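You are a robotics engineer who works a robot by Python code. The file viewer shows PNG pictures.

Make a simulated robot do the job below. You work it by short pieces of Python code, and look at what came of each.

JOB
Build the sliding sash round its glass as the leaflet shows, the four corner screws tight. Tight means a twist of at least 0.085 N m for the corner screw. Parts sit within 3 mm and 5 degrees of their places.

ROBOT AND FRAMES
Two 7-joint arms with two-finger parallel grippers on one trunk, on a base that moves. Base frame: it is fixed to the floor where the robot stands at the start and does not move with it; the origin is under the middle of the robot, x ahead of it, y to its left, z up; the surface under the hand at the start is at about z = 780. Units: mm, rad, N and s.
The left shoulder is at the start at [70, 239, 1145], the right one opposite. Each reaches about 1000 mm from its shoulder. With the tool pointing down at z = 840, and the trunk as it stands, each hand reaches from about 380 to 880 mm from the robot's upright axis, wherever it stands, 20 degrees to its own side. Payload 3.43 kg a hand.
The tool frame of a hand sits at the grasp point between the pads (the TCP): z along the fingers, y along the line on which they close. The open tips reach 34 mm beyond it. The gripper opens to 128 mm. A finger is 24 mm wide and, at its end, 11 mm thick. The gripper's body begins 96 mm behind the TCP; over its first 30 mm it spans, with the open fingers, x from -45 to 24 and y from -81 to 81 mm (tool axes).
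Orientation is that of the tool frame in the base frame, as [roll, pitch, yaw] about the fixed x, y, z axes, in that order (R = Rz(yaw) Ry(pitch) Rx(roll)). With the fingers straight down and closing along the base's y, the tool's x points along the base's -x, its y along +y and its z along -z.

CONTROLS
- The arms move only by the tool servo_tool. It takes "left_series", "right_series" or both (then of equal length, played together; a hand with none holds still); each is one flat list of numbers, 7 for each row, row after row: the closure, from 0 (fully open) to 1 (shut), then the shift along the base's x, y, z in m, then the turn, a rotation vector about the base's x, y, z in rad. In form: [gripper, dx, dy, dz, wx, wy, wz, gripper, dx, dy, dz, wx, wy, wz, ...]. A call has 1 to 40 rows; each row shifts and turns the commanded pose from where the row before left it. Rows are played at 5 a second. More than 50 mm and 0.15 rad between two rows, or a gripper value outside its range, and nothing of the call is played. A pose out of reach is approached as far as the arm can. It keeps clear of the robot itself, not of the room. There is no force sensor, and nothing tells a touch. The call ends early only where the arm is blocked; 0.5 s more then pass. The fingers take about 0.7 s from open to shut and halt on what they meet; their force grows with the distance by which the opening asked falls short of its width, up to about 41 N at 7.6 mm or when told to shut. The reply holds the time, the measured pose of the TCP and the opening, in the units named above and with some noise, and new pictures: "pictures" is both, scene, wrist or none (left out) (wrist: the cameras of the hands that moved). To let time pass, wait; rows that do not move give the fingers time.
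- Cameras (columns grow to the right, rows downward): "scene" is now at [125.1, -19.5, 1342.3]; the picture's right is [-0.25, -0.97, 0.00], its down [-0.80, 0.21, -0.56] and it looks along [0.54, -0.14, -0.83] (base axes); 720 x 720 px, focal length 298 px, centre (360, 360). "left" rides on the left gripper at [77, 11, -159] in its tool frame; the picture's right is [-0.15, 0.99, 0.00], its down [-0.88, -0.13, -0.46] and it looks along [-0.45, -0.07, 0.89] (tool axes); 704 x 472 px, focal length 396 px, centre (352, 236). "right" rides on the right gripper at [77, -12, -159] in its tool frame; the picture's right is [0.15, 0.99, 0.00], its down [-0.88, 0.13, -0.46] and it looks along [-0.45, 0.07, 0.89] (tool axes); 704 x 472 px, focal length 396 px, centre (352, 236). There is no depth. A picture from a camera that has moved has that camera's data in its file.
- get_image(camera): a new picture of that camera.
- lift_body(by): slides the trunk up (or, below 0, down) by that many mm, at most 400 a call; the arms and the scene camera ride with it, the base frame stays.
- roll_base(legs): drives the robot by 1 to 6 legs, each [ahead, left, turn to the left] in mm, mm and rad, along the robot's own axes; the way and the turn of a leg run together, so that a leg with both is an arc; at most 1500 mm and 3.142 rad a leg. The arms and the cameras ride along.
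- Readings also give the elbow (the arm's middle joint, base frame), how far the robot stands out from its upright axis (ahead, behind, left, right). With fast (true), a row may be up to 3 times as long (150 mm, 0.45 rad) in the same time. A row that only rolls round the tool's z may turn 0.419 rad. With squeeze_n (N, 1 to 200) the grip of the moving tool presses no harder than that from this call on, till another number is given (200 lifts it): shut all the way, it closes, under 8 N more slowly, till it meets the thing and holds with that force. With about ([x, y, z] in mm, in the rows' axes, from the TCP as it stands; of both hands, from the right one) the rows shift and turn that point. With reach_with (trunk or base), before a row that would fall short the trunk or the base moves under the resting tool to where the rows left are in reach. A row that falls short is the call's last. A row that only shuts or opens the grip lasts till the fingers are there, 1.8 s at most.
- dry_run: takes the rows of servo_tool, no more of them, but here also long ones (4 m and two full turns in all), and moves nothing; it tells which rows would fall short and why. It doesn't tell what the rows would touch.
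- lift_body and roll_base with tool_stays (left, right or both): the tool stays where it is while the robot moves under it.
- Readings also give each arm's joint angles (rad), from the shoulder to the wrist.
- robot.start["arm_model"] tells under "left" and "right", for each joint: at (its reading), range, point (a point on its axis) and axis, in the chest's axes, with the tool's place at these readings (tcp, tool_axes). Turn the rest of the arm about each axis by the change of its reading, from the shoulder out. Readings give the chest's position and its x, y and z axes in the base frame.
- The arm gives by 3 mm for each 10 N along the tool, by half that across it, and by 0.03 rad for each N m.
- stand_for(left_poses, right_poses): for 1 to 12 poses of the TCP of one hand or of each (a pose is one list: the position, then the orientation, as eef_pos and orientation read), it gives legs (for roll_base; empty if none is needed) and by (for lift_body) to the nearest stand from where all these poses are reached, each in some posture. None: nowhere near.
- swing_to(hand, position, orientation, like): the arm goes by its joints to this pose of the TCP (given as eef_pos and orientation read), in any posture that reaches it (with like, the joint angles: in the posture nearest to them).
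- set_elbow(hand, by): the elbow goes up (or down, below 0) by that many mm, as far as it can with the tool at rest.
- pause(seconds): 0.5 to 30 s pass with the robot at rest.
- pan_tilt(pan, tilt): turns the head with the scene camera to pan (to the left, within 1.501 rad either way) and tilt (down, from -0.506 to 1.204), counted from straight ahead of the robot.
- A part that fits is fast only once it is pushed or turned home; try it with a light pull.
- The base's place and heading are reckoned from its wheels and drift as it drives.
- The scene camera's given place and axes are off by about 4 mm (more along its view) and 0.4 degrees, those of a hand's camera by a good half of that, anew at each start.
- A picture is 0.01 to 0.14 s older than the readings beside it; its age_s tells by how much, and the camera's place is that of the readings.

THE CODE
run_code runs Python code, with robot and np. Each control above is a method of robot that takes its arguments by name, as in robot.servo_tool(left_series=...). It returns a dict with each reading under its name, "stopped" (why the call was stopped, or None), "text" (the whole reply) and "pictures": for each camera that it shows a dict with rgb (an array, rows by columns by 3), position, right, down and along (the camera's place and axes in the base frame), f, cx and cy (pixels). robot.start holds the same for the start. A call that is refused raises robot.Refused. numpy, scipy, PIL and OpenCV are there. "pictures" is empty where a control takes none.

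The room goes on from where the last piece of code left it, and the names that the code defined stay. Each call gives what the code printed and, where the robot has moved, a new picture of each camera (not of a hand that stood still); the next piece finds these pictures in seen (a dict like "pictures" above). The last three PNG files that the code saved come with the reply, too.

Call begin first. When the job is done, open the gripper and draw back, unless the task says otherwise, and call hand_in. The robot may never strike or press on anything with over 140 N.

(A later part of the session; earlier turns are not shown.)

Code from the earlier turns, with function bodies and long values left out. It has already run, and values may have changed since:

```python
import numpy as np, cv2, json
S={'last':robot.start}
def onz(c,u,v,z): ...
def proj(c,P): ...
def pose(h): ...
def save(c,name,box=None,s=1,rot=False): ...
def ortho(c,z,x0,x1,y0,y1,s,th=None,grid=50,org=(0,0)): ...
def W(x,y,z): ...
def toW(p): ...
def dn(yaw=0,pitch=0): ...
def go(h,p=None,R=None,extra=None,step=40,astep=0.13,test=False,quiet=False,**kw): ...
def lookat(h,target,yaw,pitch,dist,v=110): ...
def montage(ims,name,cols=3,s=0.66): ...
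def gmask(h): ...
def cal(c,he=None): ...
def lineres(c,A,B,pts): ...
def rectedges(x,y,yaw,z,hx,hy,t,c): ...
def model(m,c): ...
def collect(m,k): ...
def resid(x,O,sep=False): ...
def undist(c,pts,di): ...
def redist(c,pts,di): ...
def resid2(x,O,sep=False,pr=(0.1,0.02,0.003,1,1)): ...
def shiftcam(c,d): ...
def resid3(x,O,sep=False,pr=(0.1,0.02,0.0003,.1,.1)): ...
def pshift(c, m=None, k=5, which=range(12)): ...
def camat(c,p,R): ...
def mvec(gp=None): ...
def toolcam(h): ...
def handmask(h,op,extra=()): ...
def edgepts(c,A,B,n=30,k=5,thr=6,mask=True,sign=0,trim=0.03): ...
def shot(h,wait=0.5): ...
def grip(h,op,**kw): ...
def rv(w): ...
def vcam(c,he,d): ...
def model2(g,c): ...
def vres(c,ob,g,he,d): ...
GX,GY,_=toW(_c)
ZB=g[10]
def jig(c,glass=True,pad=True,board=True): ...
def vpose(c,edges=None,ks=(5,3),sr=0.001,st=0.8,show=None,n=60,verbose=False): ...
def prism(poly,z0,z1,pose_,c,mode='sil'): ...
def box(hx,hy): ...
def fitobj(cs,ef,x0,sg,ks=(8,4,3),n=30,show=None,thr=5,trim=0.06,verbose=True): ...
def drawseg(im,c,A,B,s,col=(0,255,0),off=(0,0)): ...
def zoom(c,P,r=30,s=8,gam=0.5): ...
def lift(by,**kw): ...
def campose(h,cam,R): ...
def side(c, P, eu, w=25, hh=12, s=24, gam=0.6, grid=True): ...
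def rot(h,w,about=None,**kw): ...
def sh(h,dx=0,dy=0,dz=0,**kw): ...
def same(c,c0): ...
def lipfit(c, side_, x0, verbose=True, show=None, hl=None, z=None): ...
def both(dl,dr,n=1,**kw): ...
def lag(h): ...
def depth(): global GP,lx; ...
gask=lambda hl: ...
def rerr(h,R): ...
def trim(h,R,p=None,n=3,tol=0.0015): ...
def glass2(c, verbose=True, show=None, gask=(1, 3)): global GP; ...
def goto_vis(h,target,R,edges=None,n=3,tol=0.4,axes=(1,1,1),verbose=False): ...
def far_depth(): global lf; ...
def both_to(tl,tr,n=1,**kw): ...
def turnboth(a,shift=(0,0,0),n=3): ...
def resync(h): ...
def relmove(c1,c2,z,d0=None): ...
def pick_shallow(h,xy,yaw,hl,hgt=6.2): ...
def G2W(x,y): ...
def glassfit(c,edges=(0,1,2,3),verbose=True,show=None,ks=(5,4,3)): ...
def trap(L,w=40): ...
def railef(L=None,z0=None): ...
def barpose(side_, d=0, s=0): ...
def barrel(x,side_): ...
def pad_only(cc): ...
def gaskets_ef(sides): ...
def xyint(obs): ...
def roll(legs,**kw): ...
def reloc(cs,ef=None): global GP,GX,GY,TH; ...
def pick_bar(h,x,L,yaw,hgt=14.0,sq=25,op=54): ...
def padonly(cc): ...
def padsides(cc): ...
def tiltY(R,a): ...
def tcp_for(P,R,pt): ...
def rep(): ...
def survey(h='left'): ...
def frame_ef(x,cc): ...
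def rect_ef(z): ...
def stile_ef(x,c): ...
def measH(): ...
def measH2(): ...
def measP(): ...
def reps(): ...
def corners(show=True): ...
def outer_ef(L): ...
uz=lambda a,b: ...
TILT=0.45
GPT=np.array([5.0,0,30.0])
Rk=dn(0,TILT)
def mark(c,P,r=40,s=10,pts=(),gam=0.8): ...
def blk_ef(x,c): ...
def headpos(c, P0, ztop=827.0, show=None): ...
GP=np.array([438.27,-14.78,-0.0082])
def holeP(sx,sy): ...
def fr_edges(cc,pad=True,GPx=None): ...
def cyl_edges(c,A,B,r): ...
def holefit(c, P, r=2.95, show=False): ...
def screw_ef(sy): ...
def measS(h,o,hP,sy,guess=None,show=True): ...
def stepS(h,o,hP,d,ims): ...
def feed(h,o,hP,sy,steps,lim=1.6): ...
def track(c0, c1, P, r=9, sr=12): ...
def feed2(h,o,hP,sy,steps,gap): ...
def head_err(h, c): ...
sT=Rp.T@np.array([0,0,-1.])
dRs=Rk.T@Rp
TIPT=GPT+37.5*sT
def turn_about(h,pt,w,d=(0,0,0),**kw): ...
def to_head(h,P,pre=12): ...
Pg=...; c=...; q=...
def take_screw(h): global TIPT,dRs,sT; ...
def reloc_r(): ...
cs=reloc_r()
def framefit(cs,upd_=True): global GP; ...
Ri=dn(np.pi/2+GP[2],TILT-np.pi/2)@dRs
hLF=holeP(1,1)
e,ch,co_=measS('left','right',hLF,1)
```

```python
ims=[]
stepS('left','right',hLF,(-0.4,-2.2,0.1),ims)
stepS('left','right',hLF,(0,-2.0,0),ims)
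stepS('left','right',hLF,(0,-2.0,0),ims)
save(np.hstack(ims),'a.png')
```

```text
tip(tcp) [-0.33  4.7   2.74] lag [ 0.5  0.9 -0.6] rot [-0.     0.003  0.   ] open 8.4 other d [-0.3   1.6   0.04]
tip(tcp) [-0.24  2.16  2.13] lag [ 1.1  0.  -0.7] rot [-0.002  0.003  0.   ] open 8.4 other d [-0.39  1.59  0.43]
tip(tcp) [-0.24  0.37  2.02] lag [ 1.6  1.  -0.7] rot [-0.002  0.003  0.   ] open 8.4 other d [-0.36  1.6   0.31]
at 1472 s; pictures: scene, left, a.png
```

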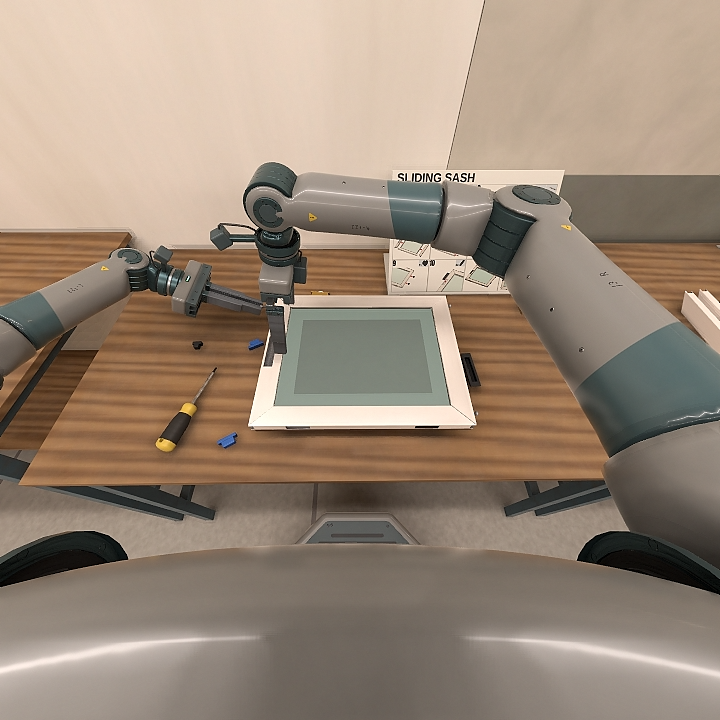

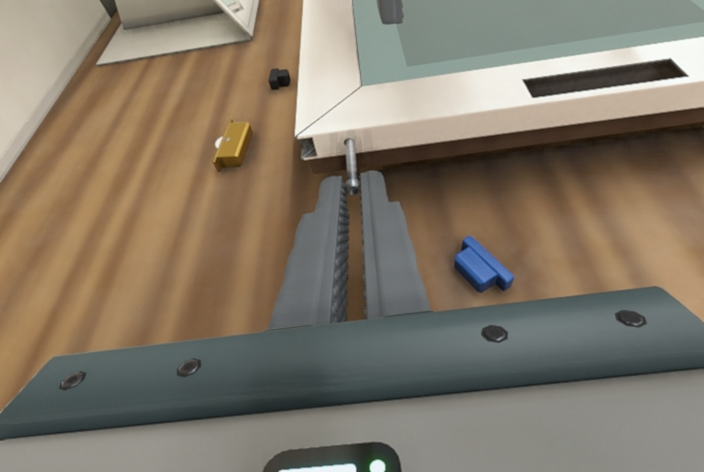

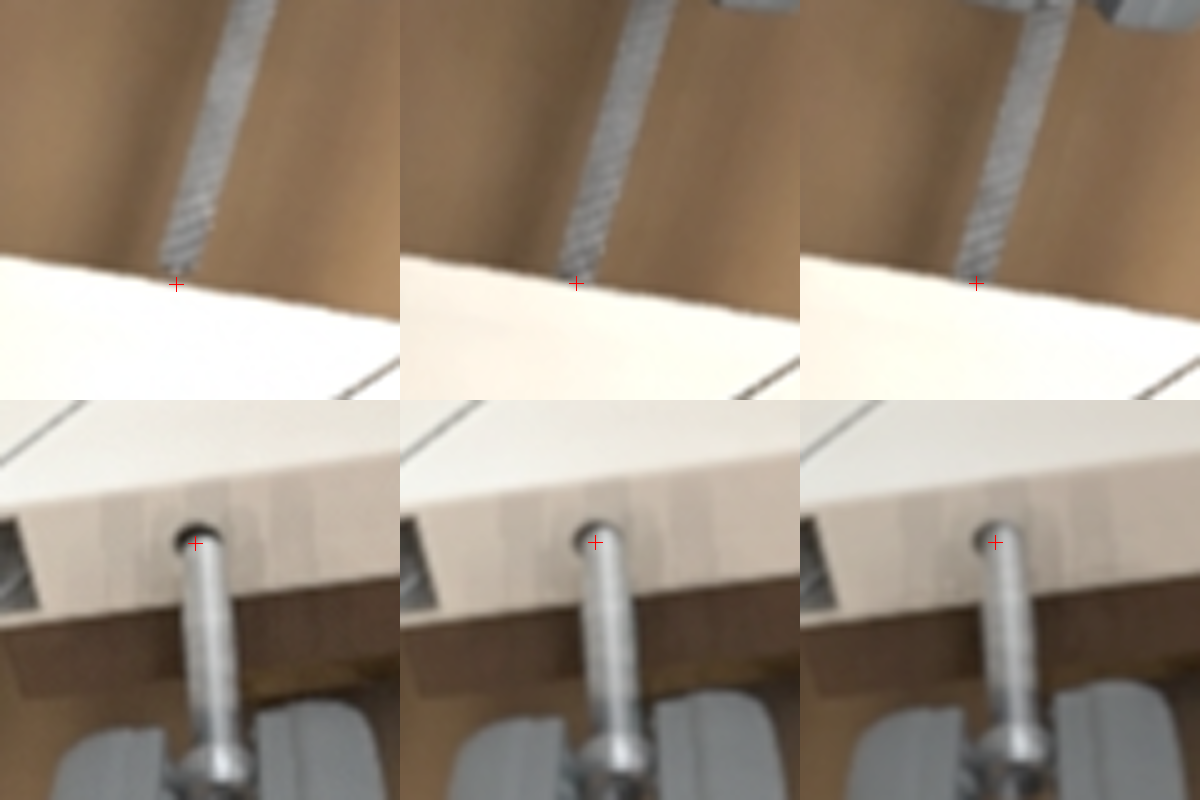

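```python
sh('left',dx=0.4,dy=-1,quiet=True)
gap=feed2('left','right',hLF,1,[4,4,4,4,3,2,1.5,1.5,1.2,1.2,1.2],32.0)
```

```text
gap 28.76 adv 3.24 of 4 dx -1.28 1.0 lag [1.4 1.7 0.7] rot [-0.     0.003  0.   ] open 8.4 frame [ 0.    0.05 -0.07]
gap 24.62 adv 4.14 of 4 dx 0.37 0.99 lag [ 1.5  0.2 -0.9] rot [-0.002  0.003  0.   ] open 8.4 frame [ 0.02  0.07 -0.07]
gap 20.25 adv 4.37 of 4 dx 0.12 1.0 lag [ 1.5  1.3 -0.9] rot [-0.002  0.003  0.   ] open 8.4 frame [-0.01  0.04  0.05]
gap 16.8 adv 3.45 of 4 dx -0.17 0.99 lag [ 2.3  2.5 -1.6] rot [-0.002  0.003  0.   ] open 8.4 frame [0.   0.05 0.05]
gap 12.67 adv 4.13 of 3 dx 0.34 0.99 lag [1.7 0.7 0.3] rot [-0.     0.003  0.   ] open 8.4 frame [ 0.05  0.05 -0.24]
gap 11.49 adv 1.18 of 2 dx -0.11 1.0 lag [ 1.2  1.2 -0.7] rot [-0.     0.003  0.   ] open 8.4 frame [ 0.04  0.03 -0.08]
gap 9.49 adv 2.0 of 1.5 dx -0.65 1.0 lag [-0.1  0.2 -0.3] rot [-0.     0.003  0.   ] open 8.4 frame [0.   0.03 0.1 ]
gap 8.3 adv 1.19 of 1.5 dx -0.11 0.99 lag [ 0.4  0.2 -0.5] rot [-0.     0.003  0.   ] open 8.4 frame [ 0.06  0.03 -0.11]
gap 7.18 adv 1.12 of 1.2 dx 0.34 0.99 lag [-0.5  1.2 -0.5] rot [-0.     0.003  0.   ] open 8.4 frame [-0.04  0.02  0.21]
gap 5.2 adv 1.97 of 1.2 dx 0.6 0.99 lag [0.8 1.2 0.3] rot [-0.002  0.002  0.003] open 8.4 frame [ 0.06  0.17 -0.44]
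gap 5.04 adv 0.16 of 1.2 dx -0.11 1.0 lag [0.6 2.2 0.3] rot [-0.004  0.001  0.006] open 8.4 frame [ 0.13  0.21 -0.63]
stop
at 1484 s; pictures: scene, left, a.png
```

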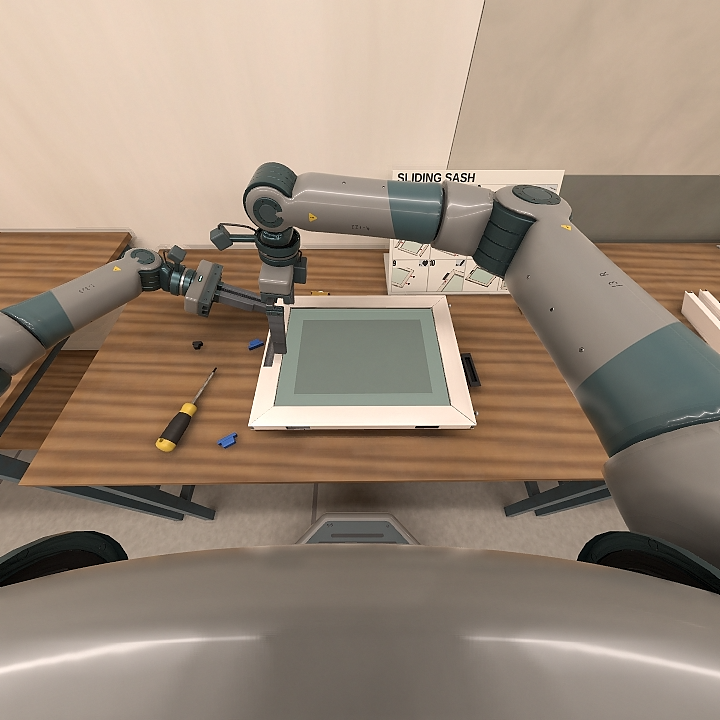

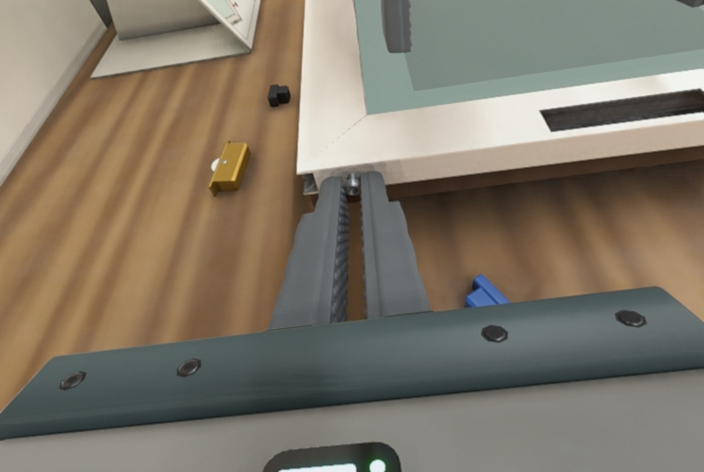

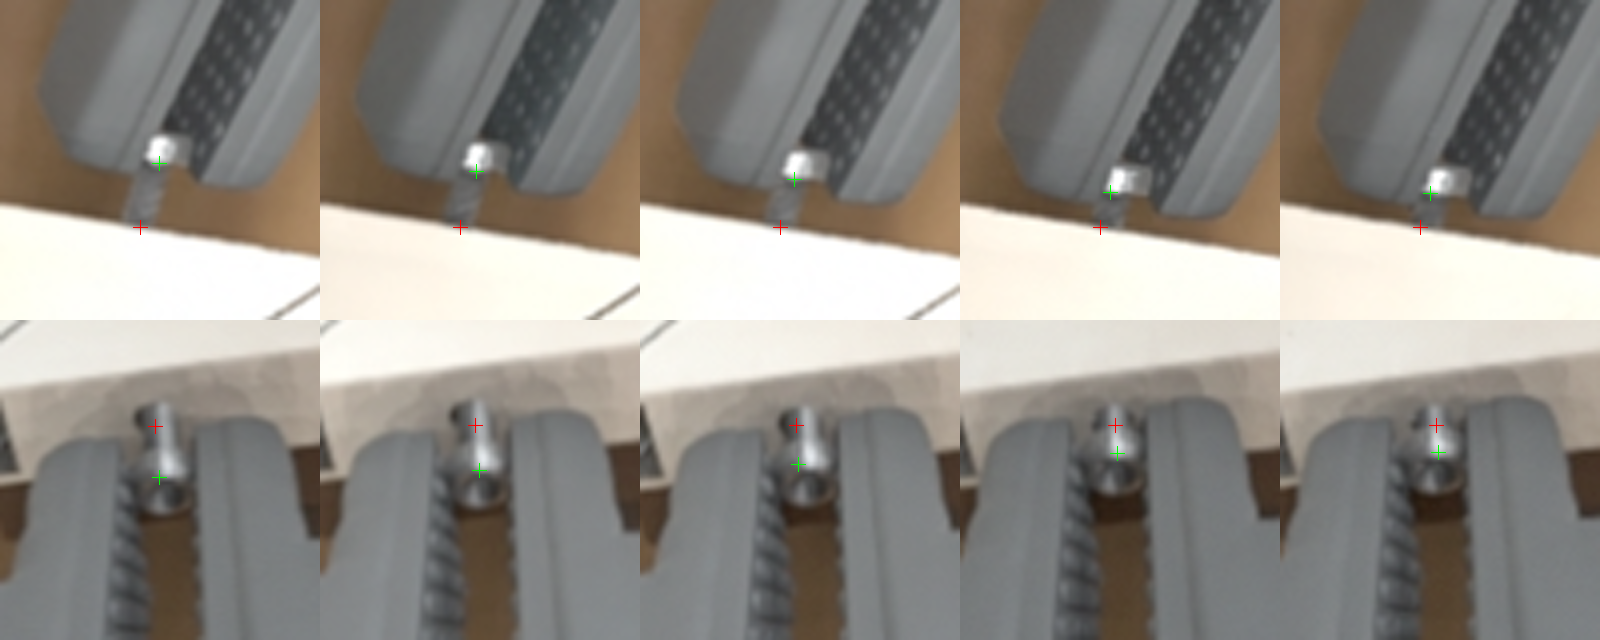

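```python
grip('left',18,squeeze_n=200);sh('left',dy=25,step=8,quiet=True)
c2=vpose(shot('right'),padonly);cr=shot('left',0)
P=G2W(141,205);save(np.hstack([ortho(c2,ZB+9,P[0]-30,P[0]+30,P[1]-30,P[1]+30,9,grid=10),mark(cr,W(*hLF),r=30,s=9)]),'b.png')
sh('left',dx=-30,dy=30,dz=80,quiet=True)
go('right',W(440,0,1000),dn(-np.pi/2),extra=0,quiet=True)
go('right',W(340,-330,1030),dn(-1.0),extra=0,quiet=True)
go('left',W(440,340,1000),dn(np.pi/2),extra=0,quiet=True)
go('left',W(380,150,1020),dn(0.7),extra=0,quiet=True)
roll([[0,0,-0.7],[100,0,0]])
go('left',W(520,-440,980),dn(0,0.2),extra=0)
P4=np.array([629.3,-563.5,825.0])
go('left',tcp_for(P4+[-20,0,50],Rk,GPT),Rk,extra=0)
grip('left',22,squeeze_n=200)
c=shot('left')
save(mark(c,W(*P4),r=70,s=6,pts=[(W(*P4)+W(0,0,2),(255,0,0))]),'a.png')
```

```text
base [  3.6 -66.8   0. ] -0.952
left W [ 518.9 -440.2  979.6] err [-1.1 -0.2 -0.4] [0.001 0.004 0.   ] q [ 1.63  0.33 -1.55  1.67 -1.69  1.7  -1.1 ] t 1502.5
left W [ 602.  -562.4  903.5] err [ 1.3  1.1 -0.7] [-0.     0.002  0.   ] q [ 1.56  0.05 -1.71  1.1  -1.96  1.53 -1.34] t 1504.2
at 1505 s; pictures: scene, right, left, b.png, a.png
```

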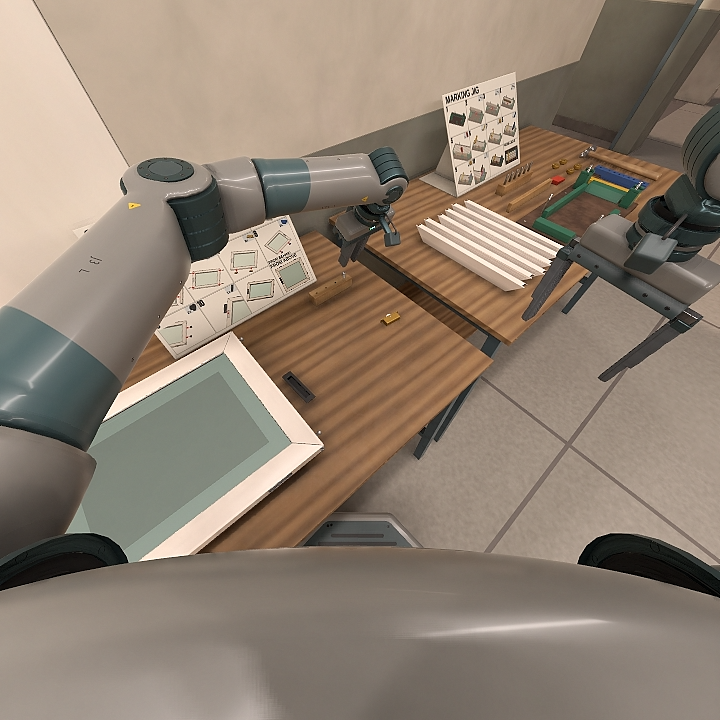

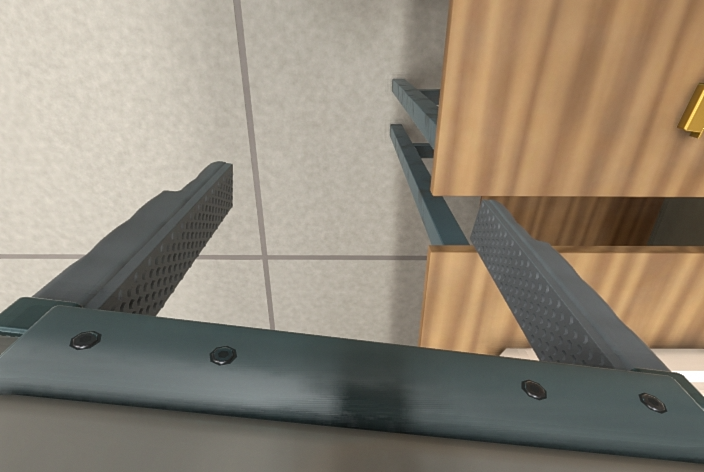

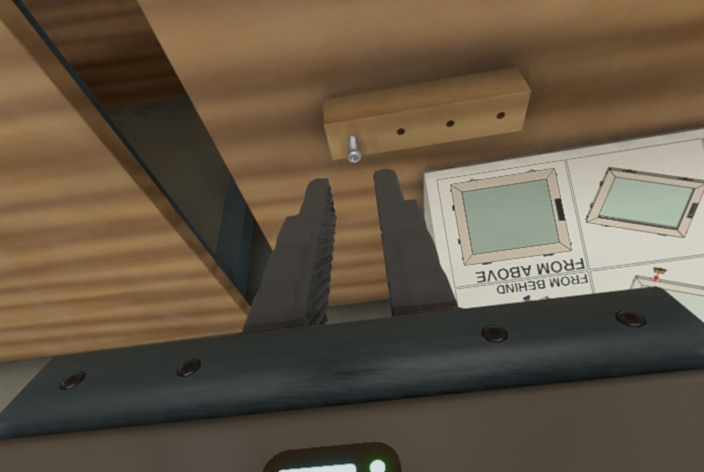

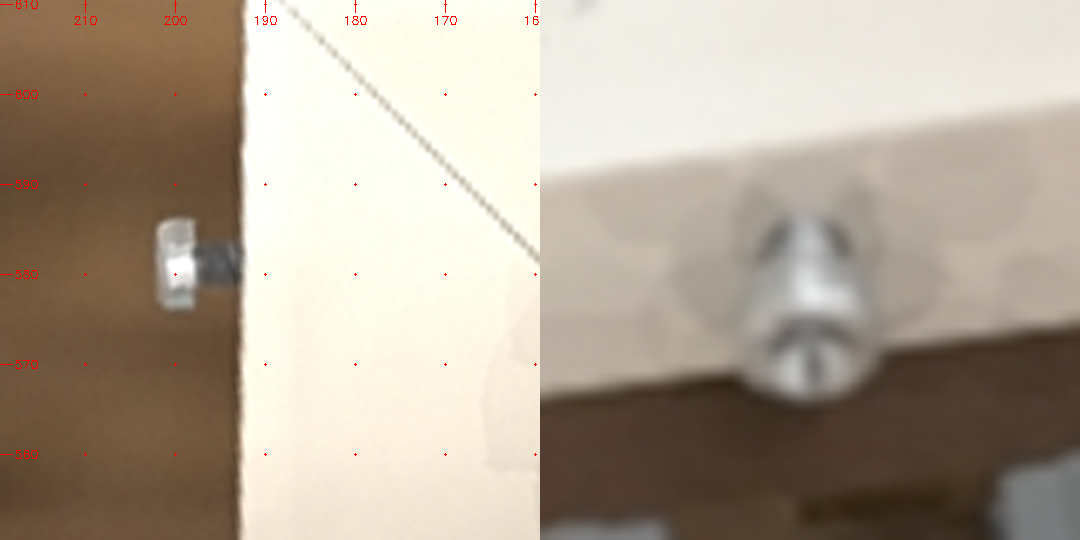

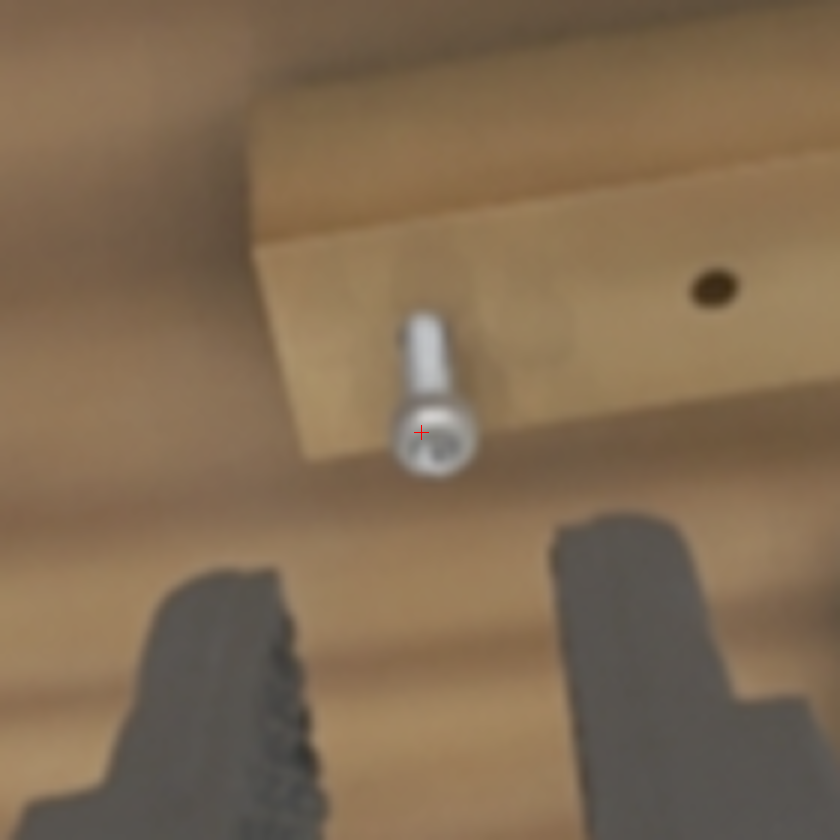

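```python
P=toW(onz(c,*(proj(c,W(*P4))+(np.array([435,444])/6-70)),827.0));print(P)
P4=np.r_[P[:2],825.3]
c=to_head('left',P4);e,q=head_err('left',c)
for i in range(2):
    if np.abs(e).max()>0.8:
        sh('left',dx=e[0]*0.5,dy=e[1]*0.8,dz=e[0]*0.5,quiet=True);c=shot('left');Pg=c['tcp'][0]+c['tcp'][1]@GPT;e,q=head_err('left',c);print(toW(Pg),e,q)
assert np.abs(e).max()<1.2 and q>0.85
take_screw('left')
go('left',W(440,-245,1020),dn(0.0),extra=0)
roll([[-100,0,0],[0,0,0.7]])
print(S['last']['left_opening'])
go('left',W(440,380,980),dn(np.pi/2),extra=0,quiet=True)
cs=reloc_r();cv=framefit(cs)
```

```text
[ 631.0936 -562.3017  827.    ]
[ 630.4795 -561.3287  826.5947] [ 0.0006  0.002  -0.0023] (array([-2.1657, -0.5817,  0.    ]), np.float32(0.9484198))
[ 629.2664 -563.1559  824.9947] [-0.435   0.5823  0.    ] 0.9382647
8.2
[ 630.9008 -562.4898  865.8375] 8.4
left W [ 441.4 -245.  1020. ] err [ 1.4 -0.   0. ] [-0.001 -0.005  0.004] q [ 1.65  0.69 -1.39  2.27 -1.38  1.71 -0.82] t 1517.5
base [-72.3  -4.1   0. ] -0.241
8.4
fit [437.8707 -13.9491   0.0052] +- [0.054 0.058 0.001] res 0.26 [(0, 0, 35), (0, 1, 28), (0, 2, 35), (0, 3, 8), (1, 1, 40), (1, 2, 23), (1, 3, 28), (2, 0, 21), (2, 1, 16), (2, 2, 23), (2, 3, 33)]
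jig 437.79182586415556 -16.238118570092016 -0.226312941793333
frame [437.4441 -14.9684  -0.0031] rel jig [-0.3477  1.2697 -0.0031]
at 1532 s; pictures: scene, right, left, a.png, b.png
```

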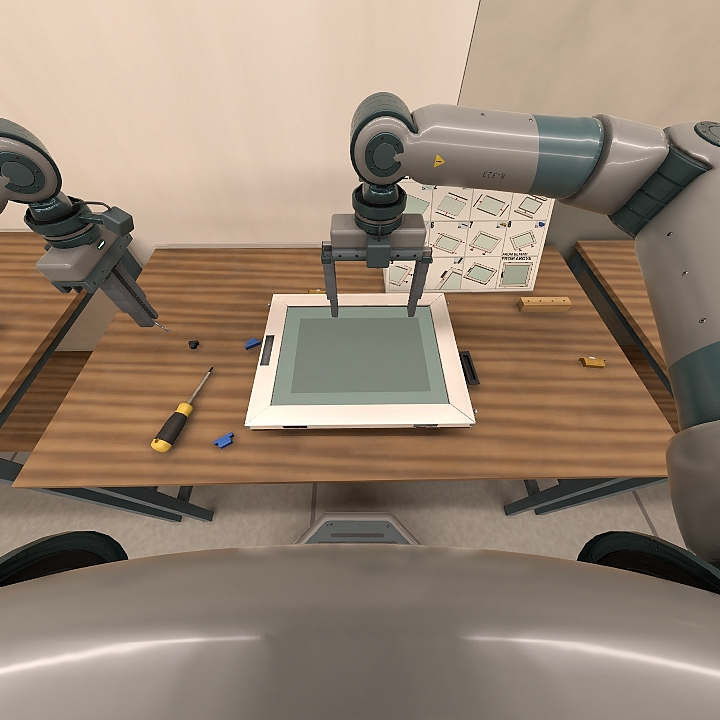

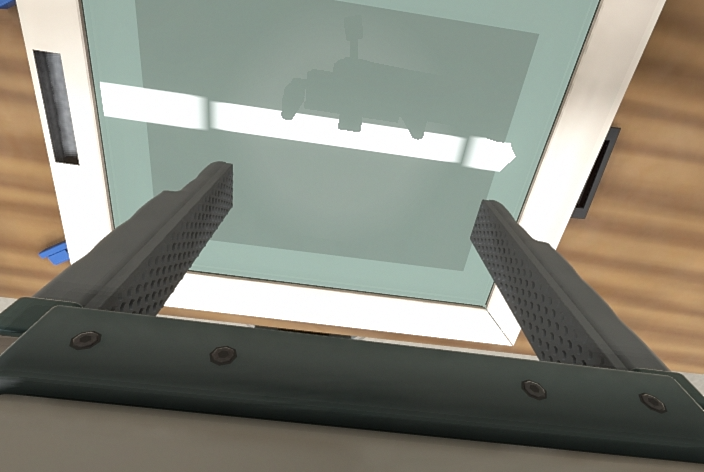

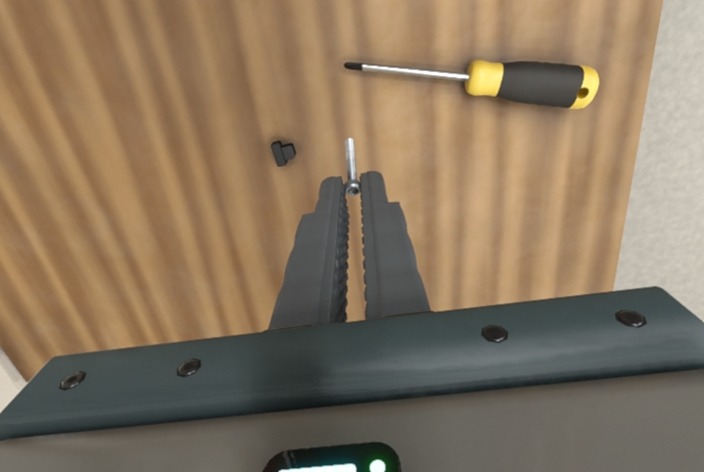

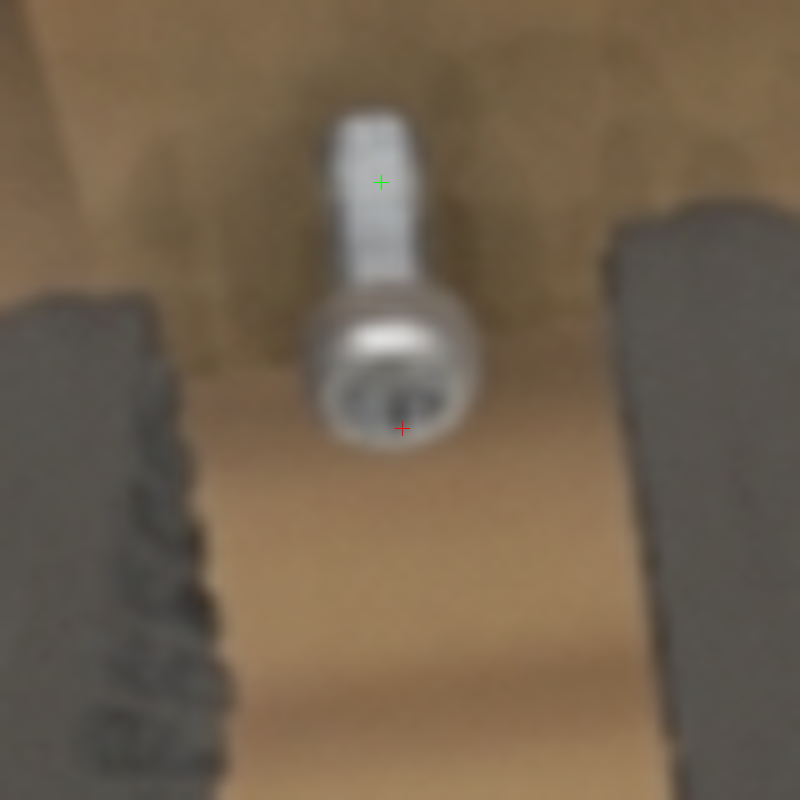

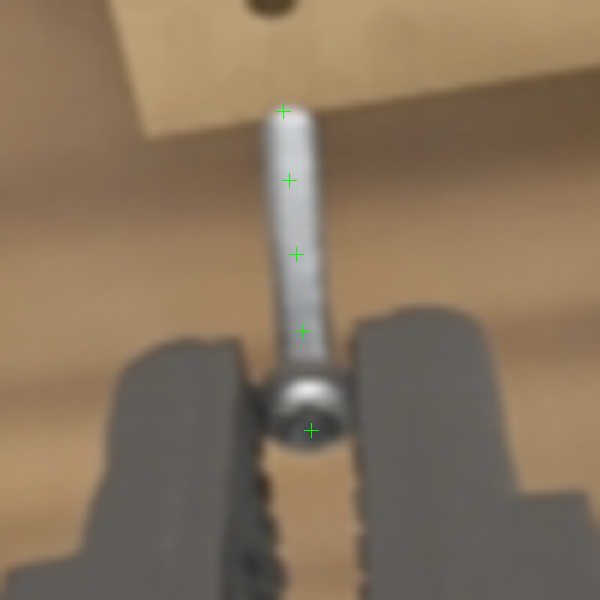

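```python
Ri=dn(np.pi/2+GP[2]+0.014,TILT-np.pi/2)@dRs
hLN=holeP(-1,1)
go('left',tcp_for(hLN+[0,50,70],Ri,TIPT),Ri,extra=0)
go('left',tcp_for(hLN+[0,15,0],Ri,TIPT),Ri,extra=0,step=20)
go('right',W(420,60,980),dn(-np.pi/2),extra=0,quiet=True)
go('right',W(hLN[0]+90,hLN[1]-45,925),dn(-np.pi/2,-0.15),extra=0)
e,ch,co_=measS('left','right',hLN,1);hf=holefit(ch,hLN);print(hf)
```

```text
left W [297.1 312.2 927.2] err [ 0.8 -1.   0.1] [-0.004 -0.001  0.002] q [ 1.11  1.63 -1.57  2.15 -0.51  0.88 -1.74] t 1535.2
left W [297.1 278.6 857. ] err [ 0.7  0.3 -0.1] [-0.004 -0.001  0.002] q [ 1.    1.51 -1.64  2.12 -0.52  0.72 -1.86] t 1536.5
right W [389.4 152.6 924.2] err [ 2.3  2.2 -0.8] [-0.008  0.002 -0.003] q [ 1.47  0.   -1.5   1.8  -1.68  1.52  0.21] t 1540.7
tip-hole [-0.45 15.56 -0.15] ang [ 0.006 -0.   ] tcp-based [-0.23 16.    0.28] lag [ 1.   0.2 -0.1]
(array([-1.0765,  0.2874]), np.float64(2.678671488316429))
at 1541 s; pictures: scene, right, left, a.png
```

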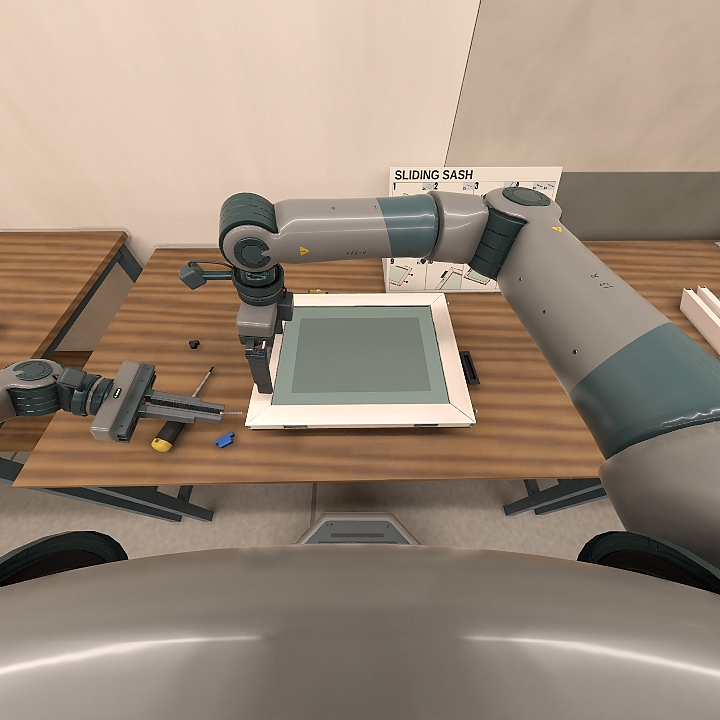

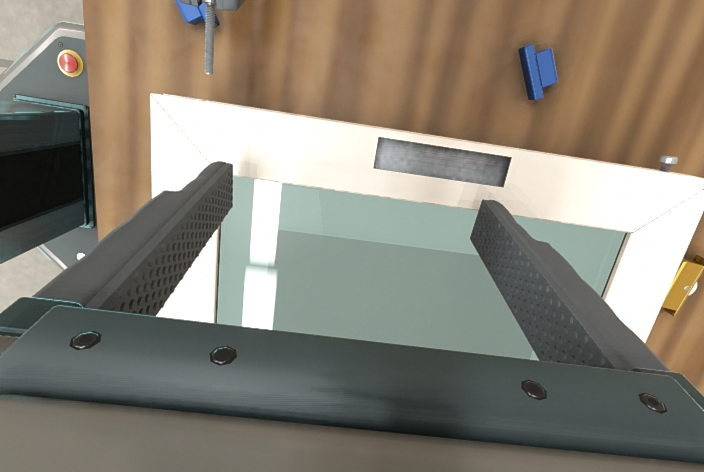

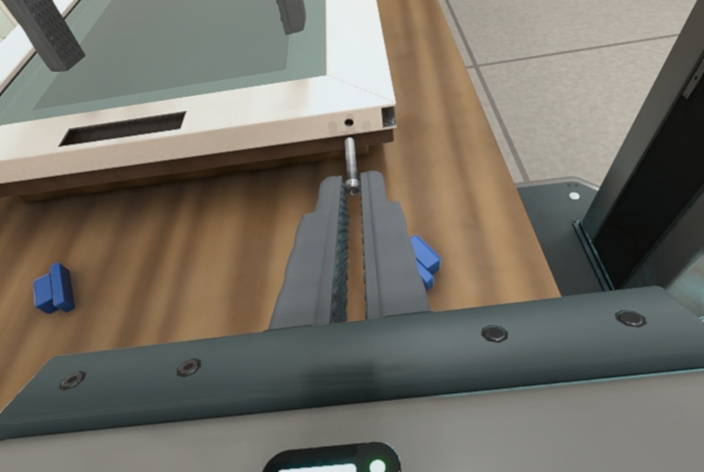

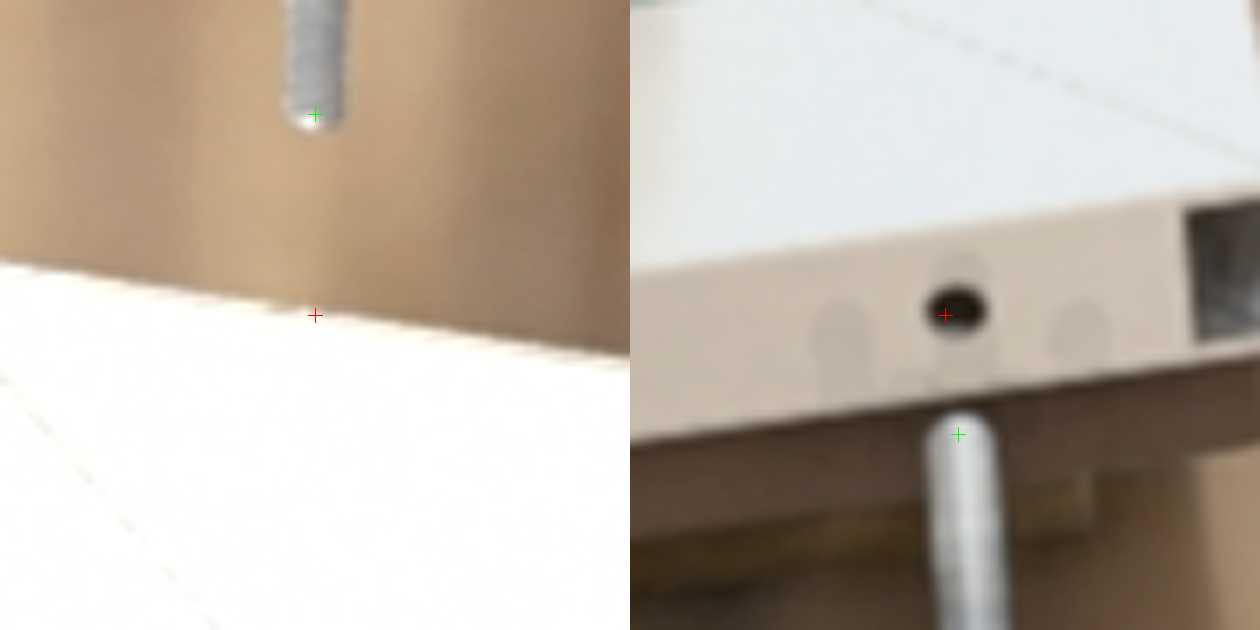

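```python
turn_about('left',TIPT,(0,0,-0.007),(-0.6,-11,0.1),step=6,quiet=True)
e,ch,co_=measS('left','right',hLN,1)
```

```text
tip-hole [-1.1   4.18  0.66] ang [-0.004  0.007] tcp-based [-0.96  5.44  1.31] lag [0.1 1.  0.1]
at 1542 s; pictures: scene, left, a.png
```

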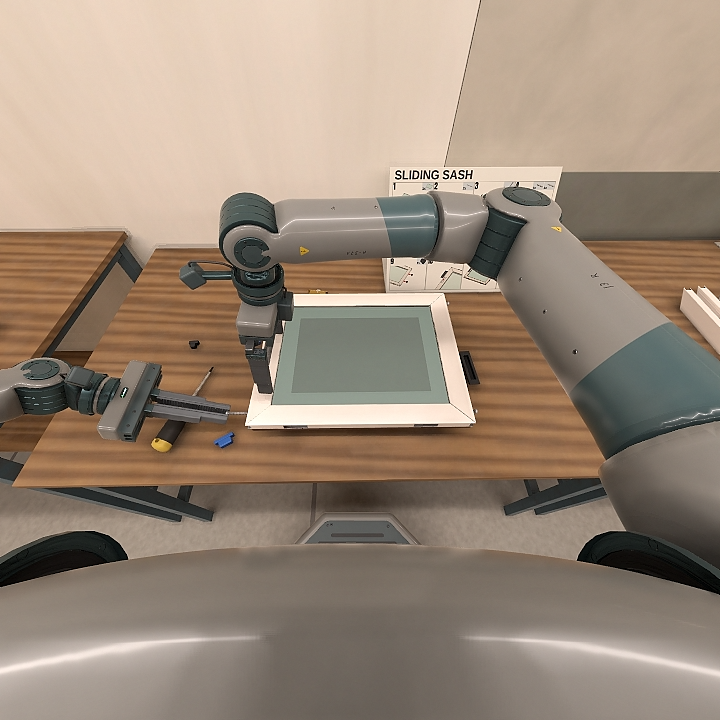

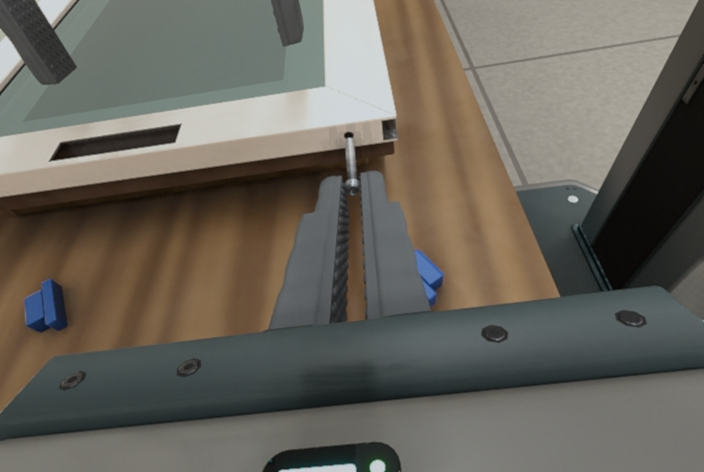

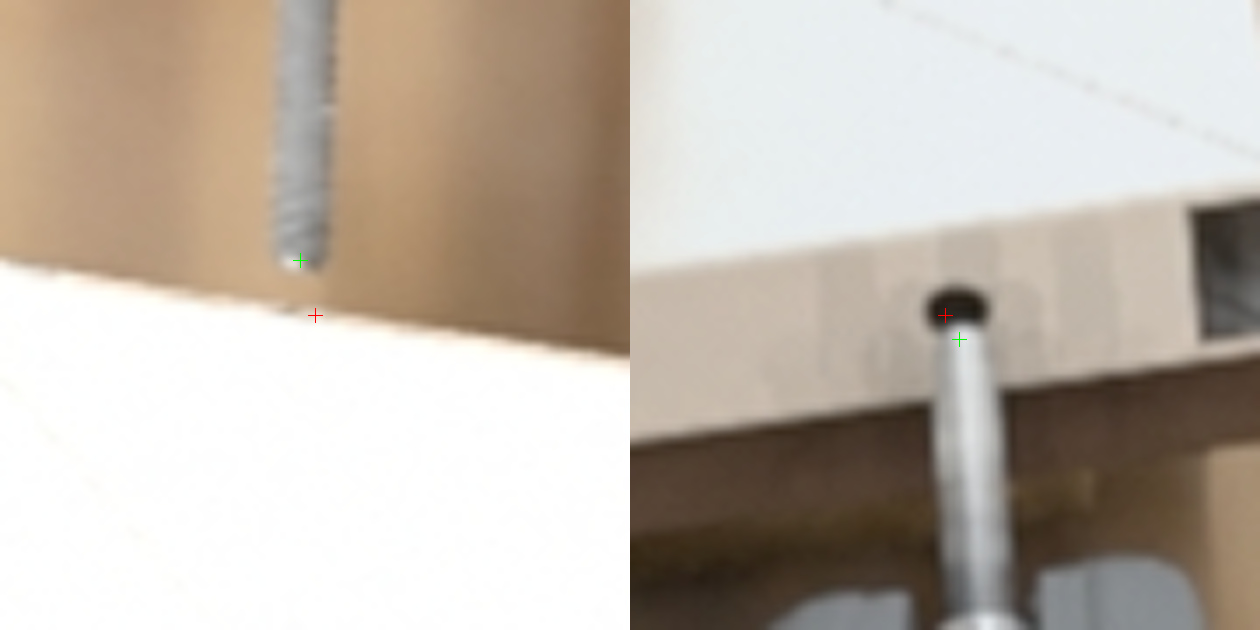

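```python
ims=[]
stepS('left','right',hLN,(0.15,-2.3,-0.2),ims)
stepS('left','right',hLN,(0,-2.0,0),ims)
stepS('left','right',hLN,(0,-2.0,0),ims)
save(np.hstack(ims),'a.png')
```

```text
tip(tcp) [-0.32  2.37  1.07] lag [ 0.7 -0.4 -0.1] rot [-0.002  0.002 -0.002] open 8.4 other d [-0.87  0.01  0.57]
tip(tcp) [-0.57  0.38  1.07] lag [-0.3 -0.6 -0.1] rot [-0.002  0.002 -0.002] open 8.4 other d [-0.9  -0.    0.59]
tip(tcp) [-0.69 -0.61  1.16] lag [0.  1.4 0.8] rot [-0.002  0.002 -0.002] open 8.4 other d [-0.84  0.06  0.54]
at 1546 s; pictures: scene, left, a.png
```

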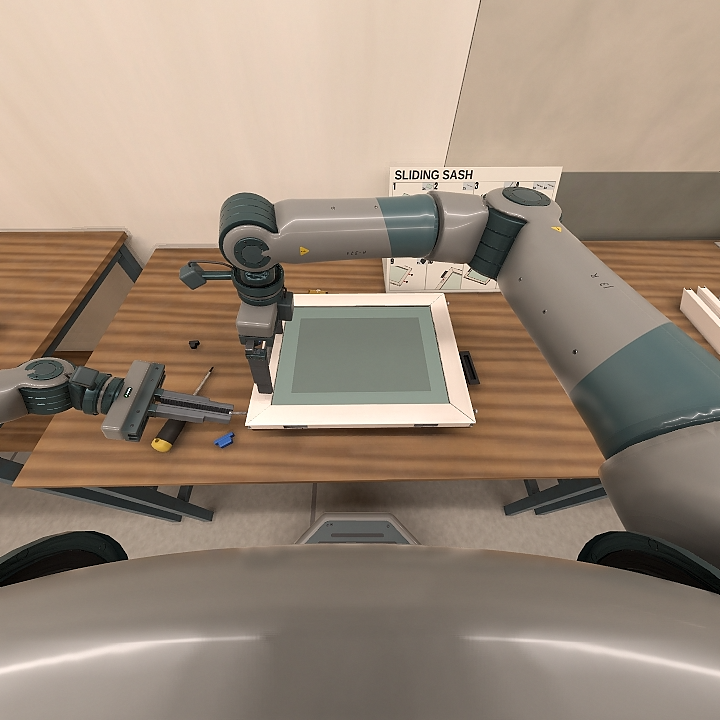

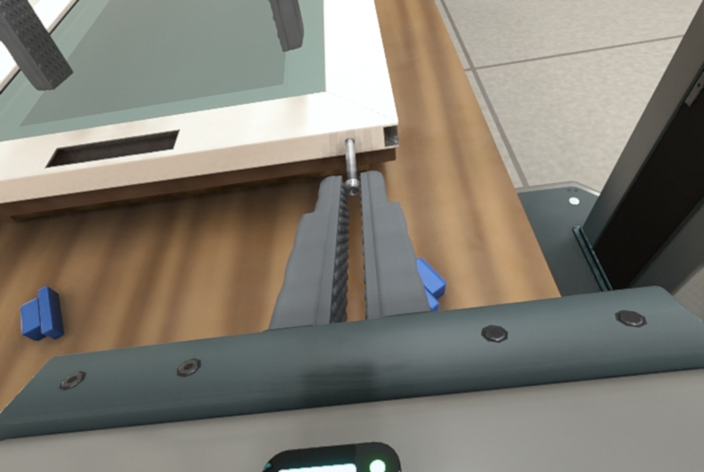

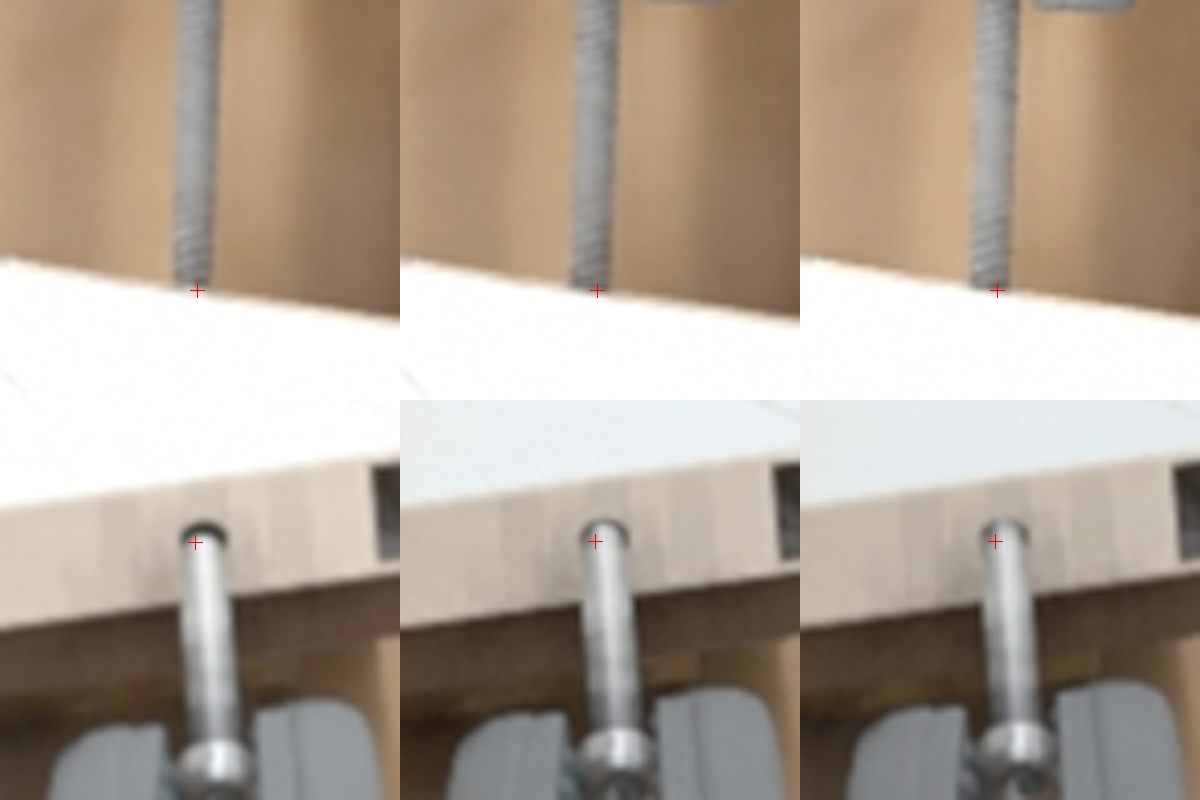

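```python
ims=[]
stepS('left','right',hLN,(0,-3.0,0),ims)
gap=feed2('left','right',hLN+[-1,0,0],1,[3,4,4,4,3,2,1.5,1.5,1.2,1.2,1.2],30.5)
```

```text
tip(tcp) [-0.88 -3.76  1.15] lag [0.7 0.6 1.3] rot [-0.002  0.002 -0.002] open 8.4 other d [-0.84  0.    0.56]
gap 27.38 adv 3.12 of 3 dx -0.32 0.99 lag [0.4 1.7 1.1] rot [-0.002  0.002 -0.002] open 8.4 frame [ 0.02 -0.04  0.03]
gap 22.92 adv 4.47 of 4 dx 0.4 0.98 lag [0.2 0.6 0.1] rot [-0.003  0.002 -0.003] open 8.4 frame [ 0.03  0.01 -0.02]
gap 18.68 adv 4.23 of 4 dx -0.3 0.99 lag [-0.2 -0.4 -0.3] rot [-0.003  0.002 -0.003] open 8.4 frame [ 0.04 -0.    0.01]
gap 15.61 adv 3.07 of 4 dx -0.19 0.99 lag [-0.7  0.2 -0.5] rot [-0.003  0.001 -0.001] open 8.4 frame [-0.   -0.02  0.04]
gap 12.33 adv 3.28 of 3 dx 0.37 0.99 lag [0.3 1.4 0.2] rot [-0.003  0.002 -0.003] open 8.4 frame [-0.01 -0.07 -0.01]
gap 10.3 adv 2.03 of 2 dx -0.09 0.99 lag [ 0.6  1.1 -0.8] rot [-0.004  0.002 -0.004] open 8.4 frame [ 0.   -0.1   0.04]
gap 8.26 adv 2.04 of 1.5 dx -0.09 0.99 lag [0.4 0.2 0. ] rot [-0.004  0.002 -0.004] open 8.4 frame [-0.02 -0.11  0.03]
gap 7.27 adv 0.99 of 1.5 dx -0.26 0.99 lag [-1.2  0.6  0.4] rot [-0.004  0.002 -0.004] open 8.3 frame [-0.19 -0.07  0.15]
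gap 5.7 adv 1.57 of 1.2 dx 0.47 0.99 lag [0.2 0.7 0. ] rot [-0.004  0.001 -0.003] open 8.3 frame [ 0.39 -0.19 -0.41]
gap 4.26 adv 1.45 of 1.2 dx -0.53 0.99 lag [ 0.2 -0.4 -0.6] rot [-0.005  0.001 -0.003] open 8.4 frame [ 0.28 -0.25 -0.23]
stop
at 1559 s; pictures: scene, left, a.png
```

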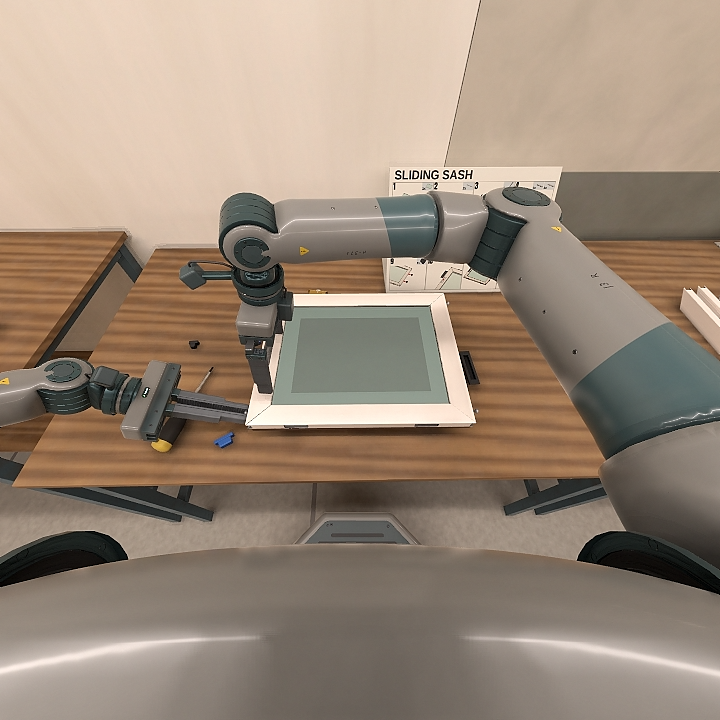

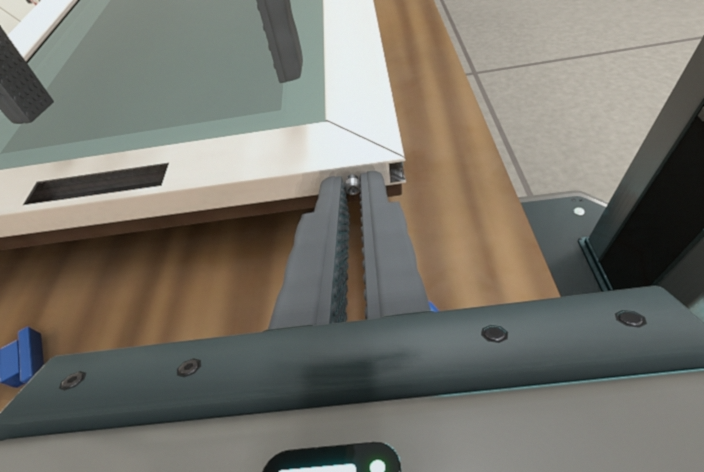

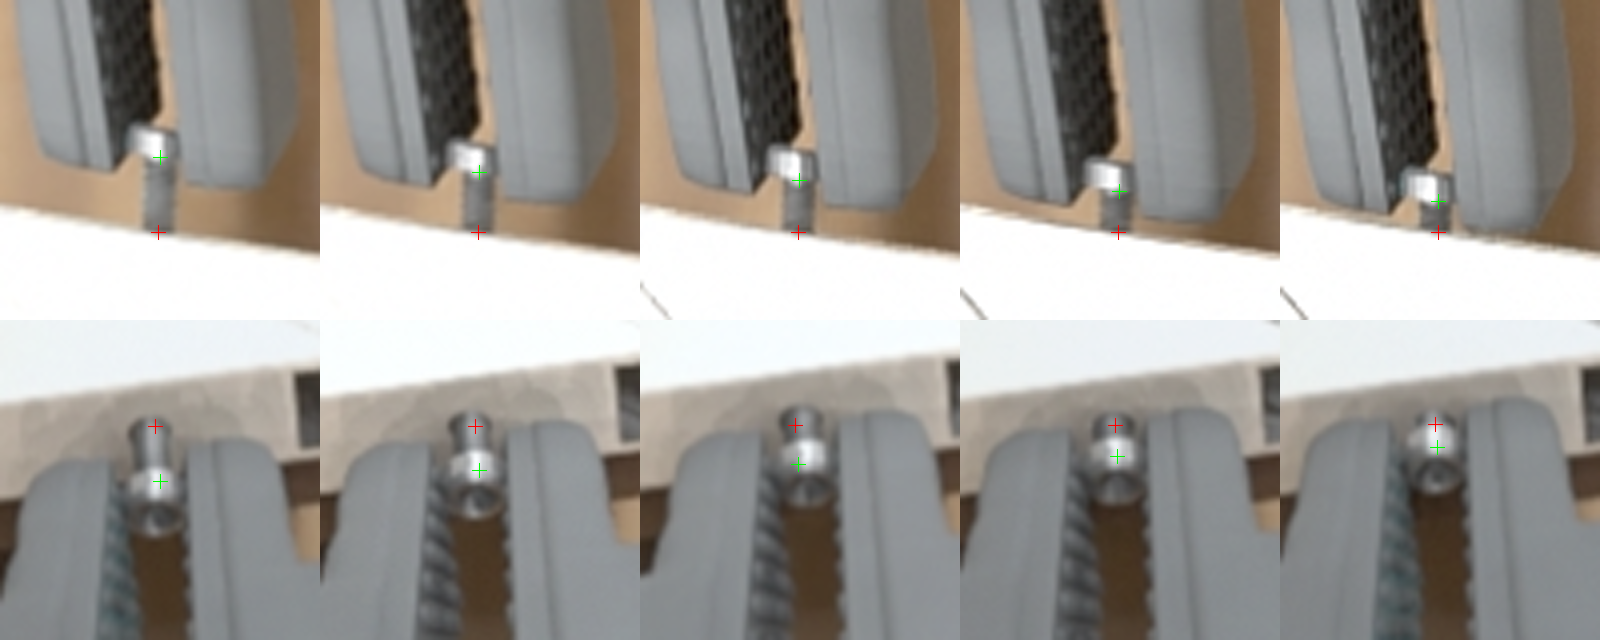

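```python
grip('left',18,squeeze_n=200);sh('left',dy=25,step=8,quiet=True)
cr=shot('left');save(mark(cr,W(*hLN),r=30,s=9),'b.png')
sh('left',dy=30,dz=80,quiet=True)
go('right',W(440,-150,1000),dn(-np.pi/2),extra=0,quiet=True)
go('left',W(440,300,1000),dn(np.pi/2),extra=0,quiet=True);grip('left',128)
def corners(name='a.png',z=960):
    out={}
    for sx in (1,-1):
        both_to((W(*G2W(75*sx,160),z),dn(np.pi/2,-0.1)),(W(*G2W(75*sx,-160),z),dn(-np.pi/2,-0.1)),n=8)
        out[(sx,1)]=None
    return out
def look_corner(h,sx,sy,z=930):
    # camera about over the stile's outer face; hand outside, camera looks outward
    yw=-sy*np.pi/2 if False else (np.pi/2 if h=='left' else -np.pi/2)
    go(h,W(*G2W(141*sx-30*sx,sy*(210+70)),z),dn(yw,-0.05),extra=0,quiet=True)
    return shot(h)
ims=[];CC={}
for sx in (1,-1):
    for h,sy in (('left',1),('right',-1)):
        c=look_corner(h,sx,sy);CC[(sx,sy)]=c;P=G2W(145*sx,195*sy)
        ims.append(ortho(c,ZB+13,P[0]-35,P[0]+35,P[1]-35,P[1]+35,8,grid=10))
montage(ims,'a.png',cols=2,s=1)
```

```text
at 1578 s; pictures: scene, right, left, b.png, a.png
```

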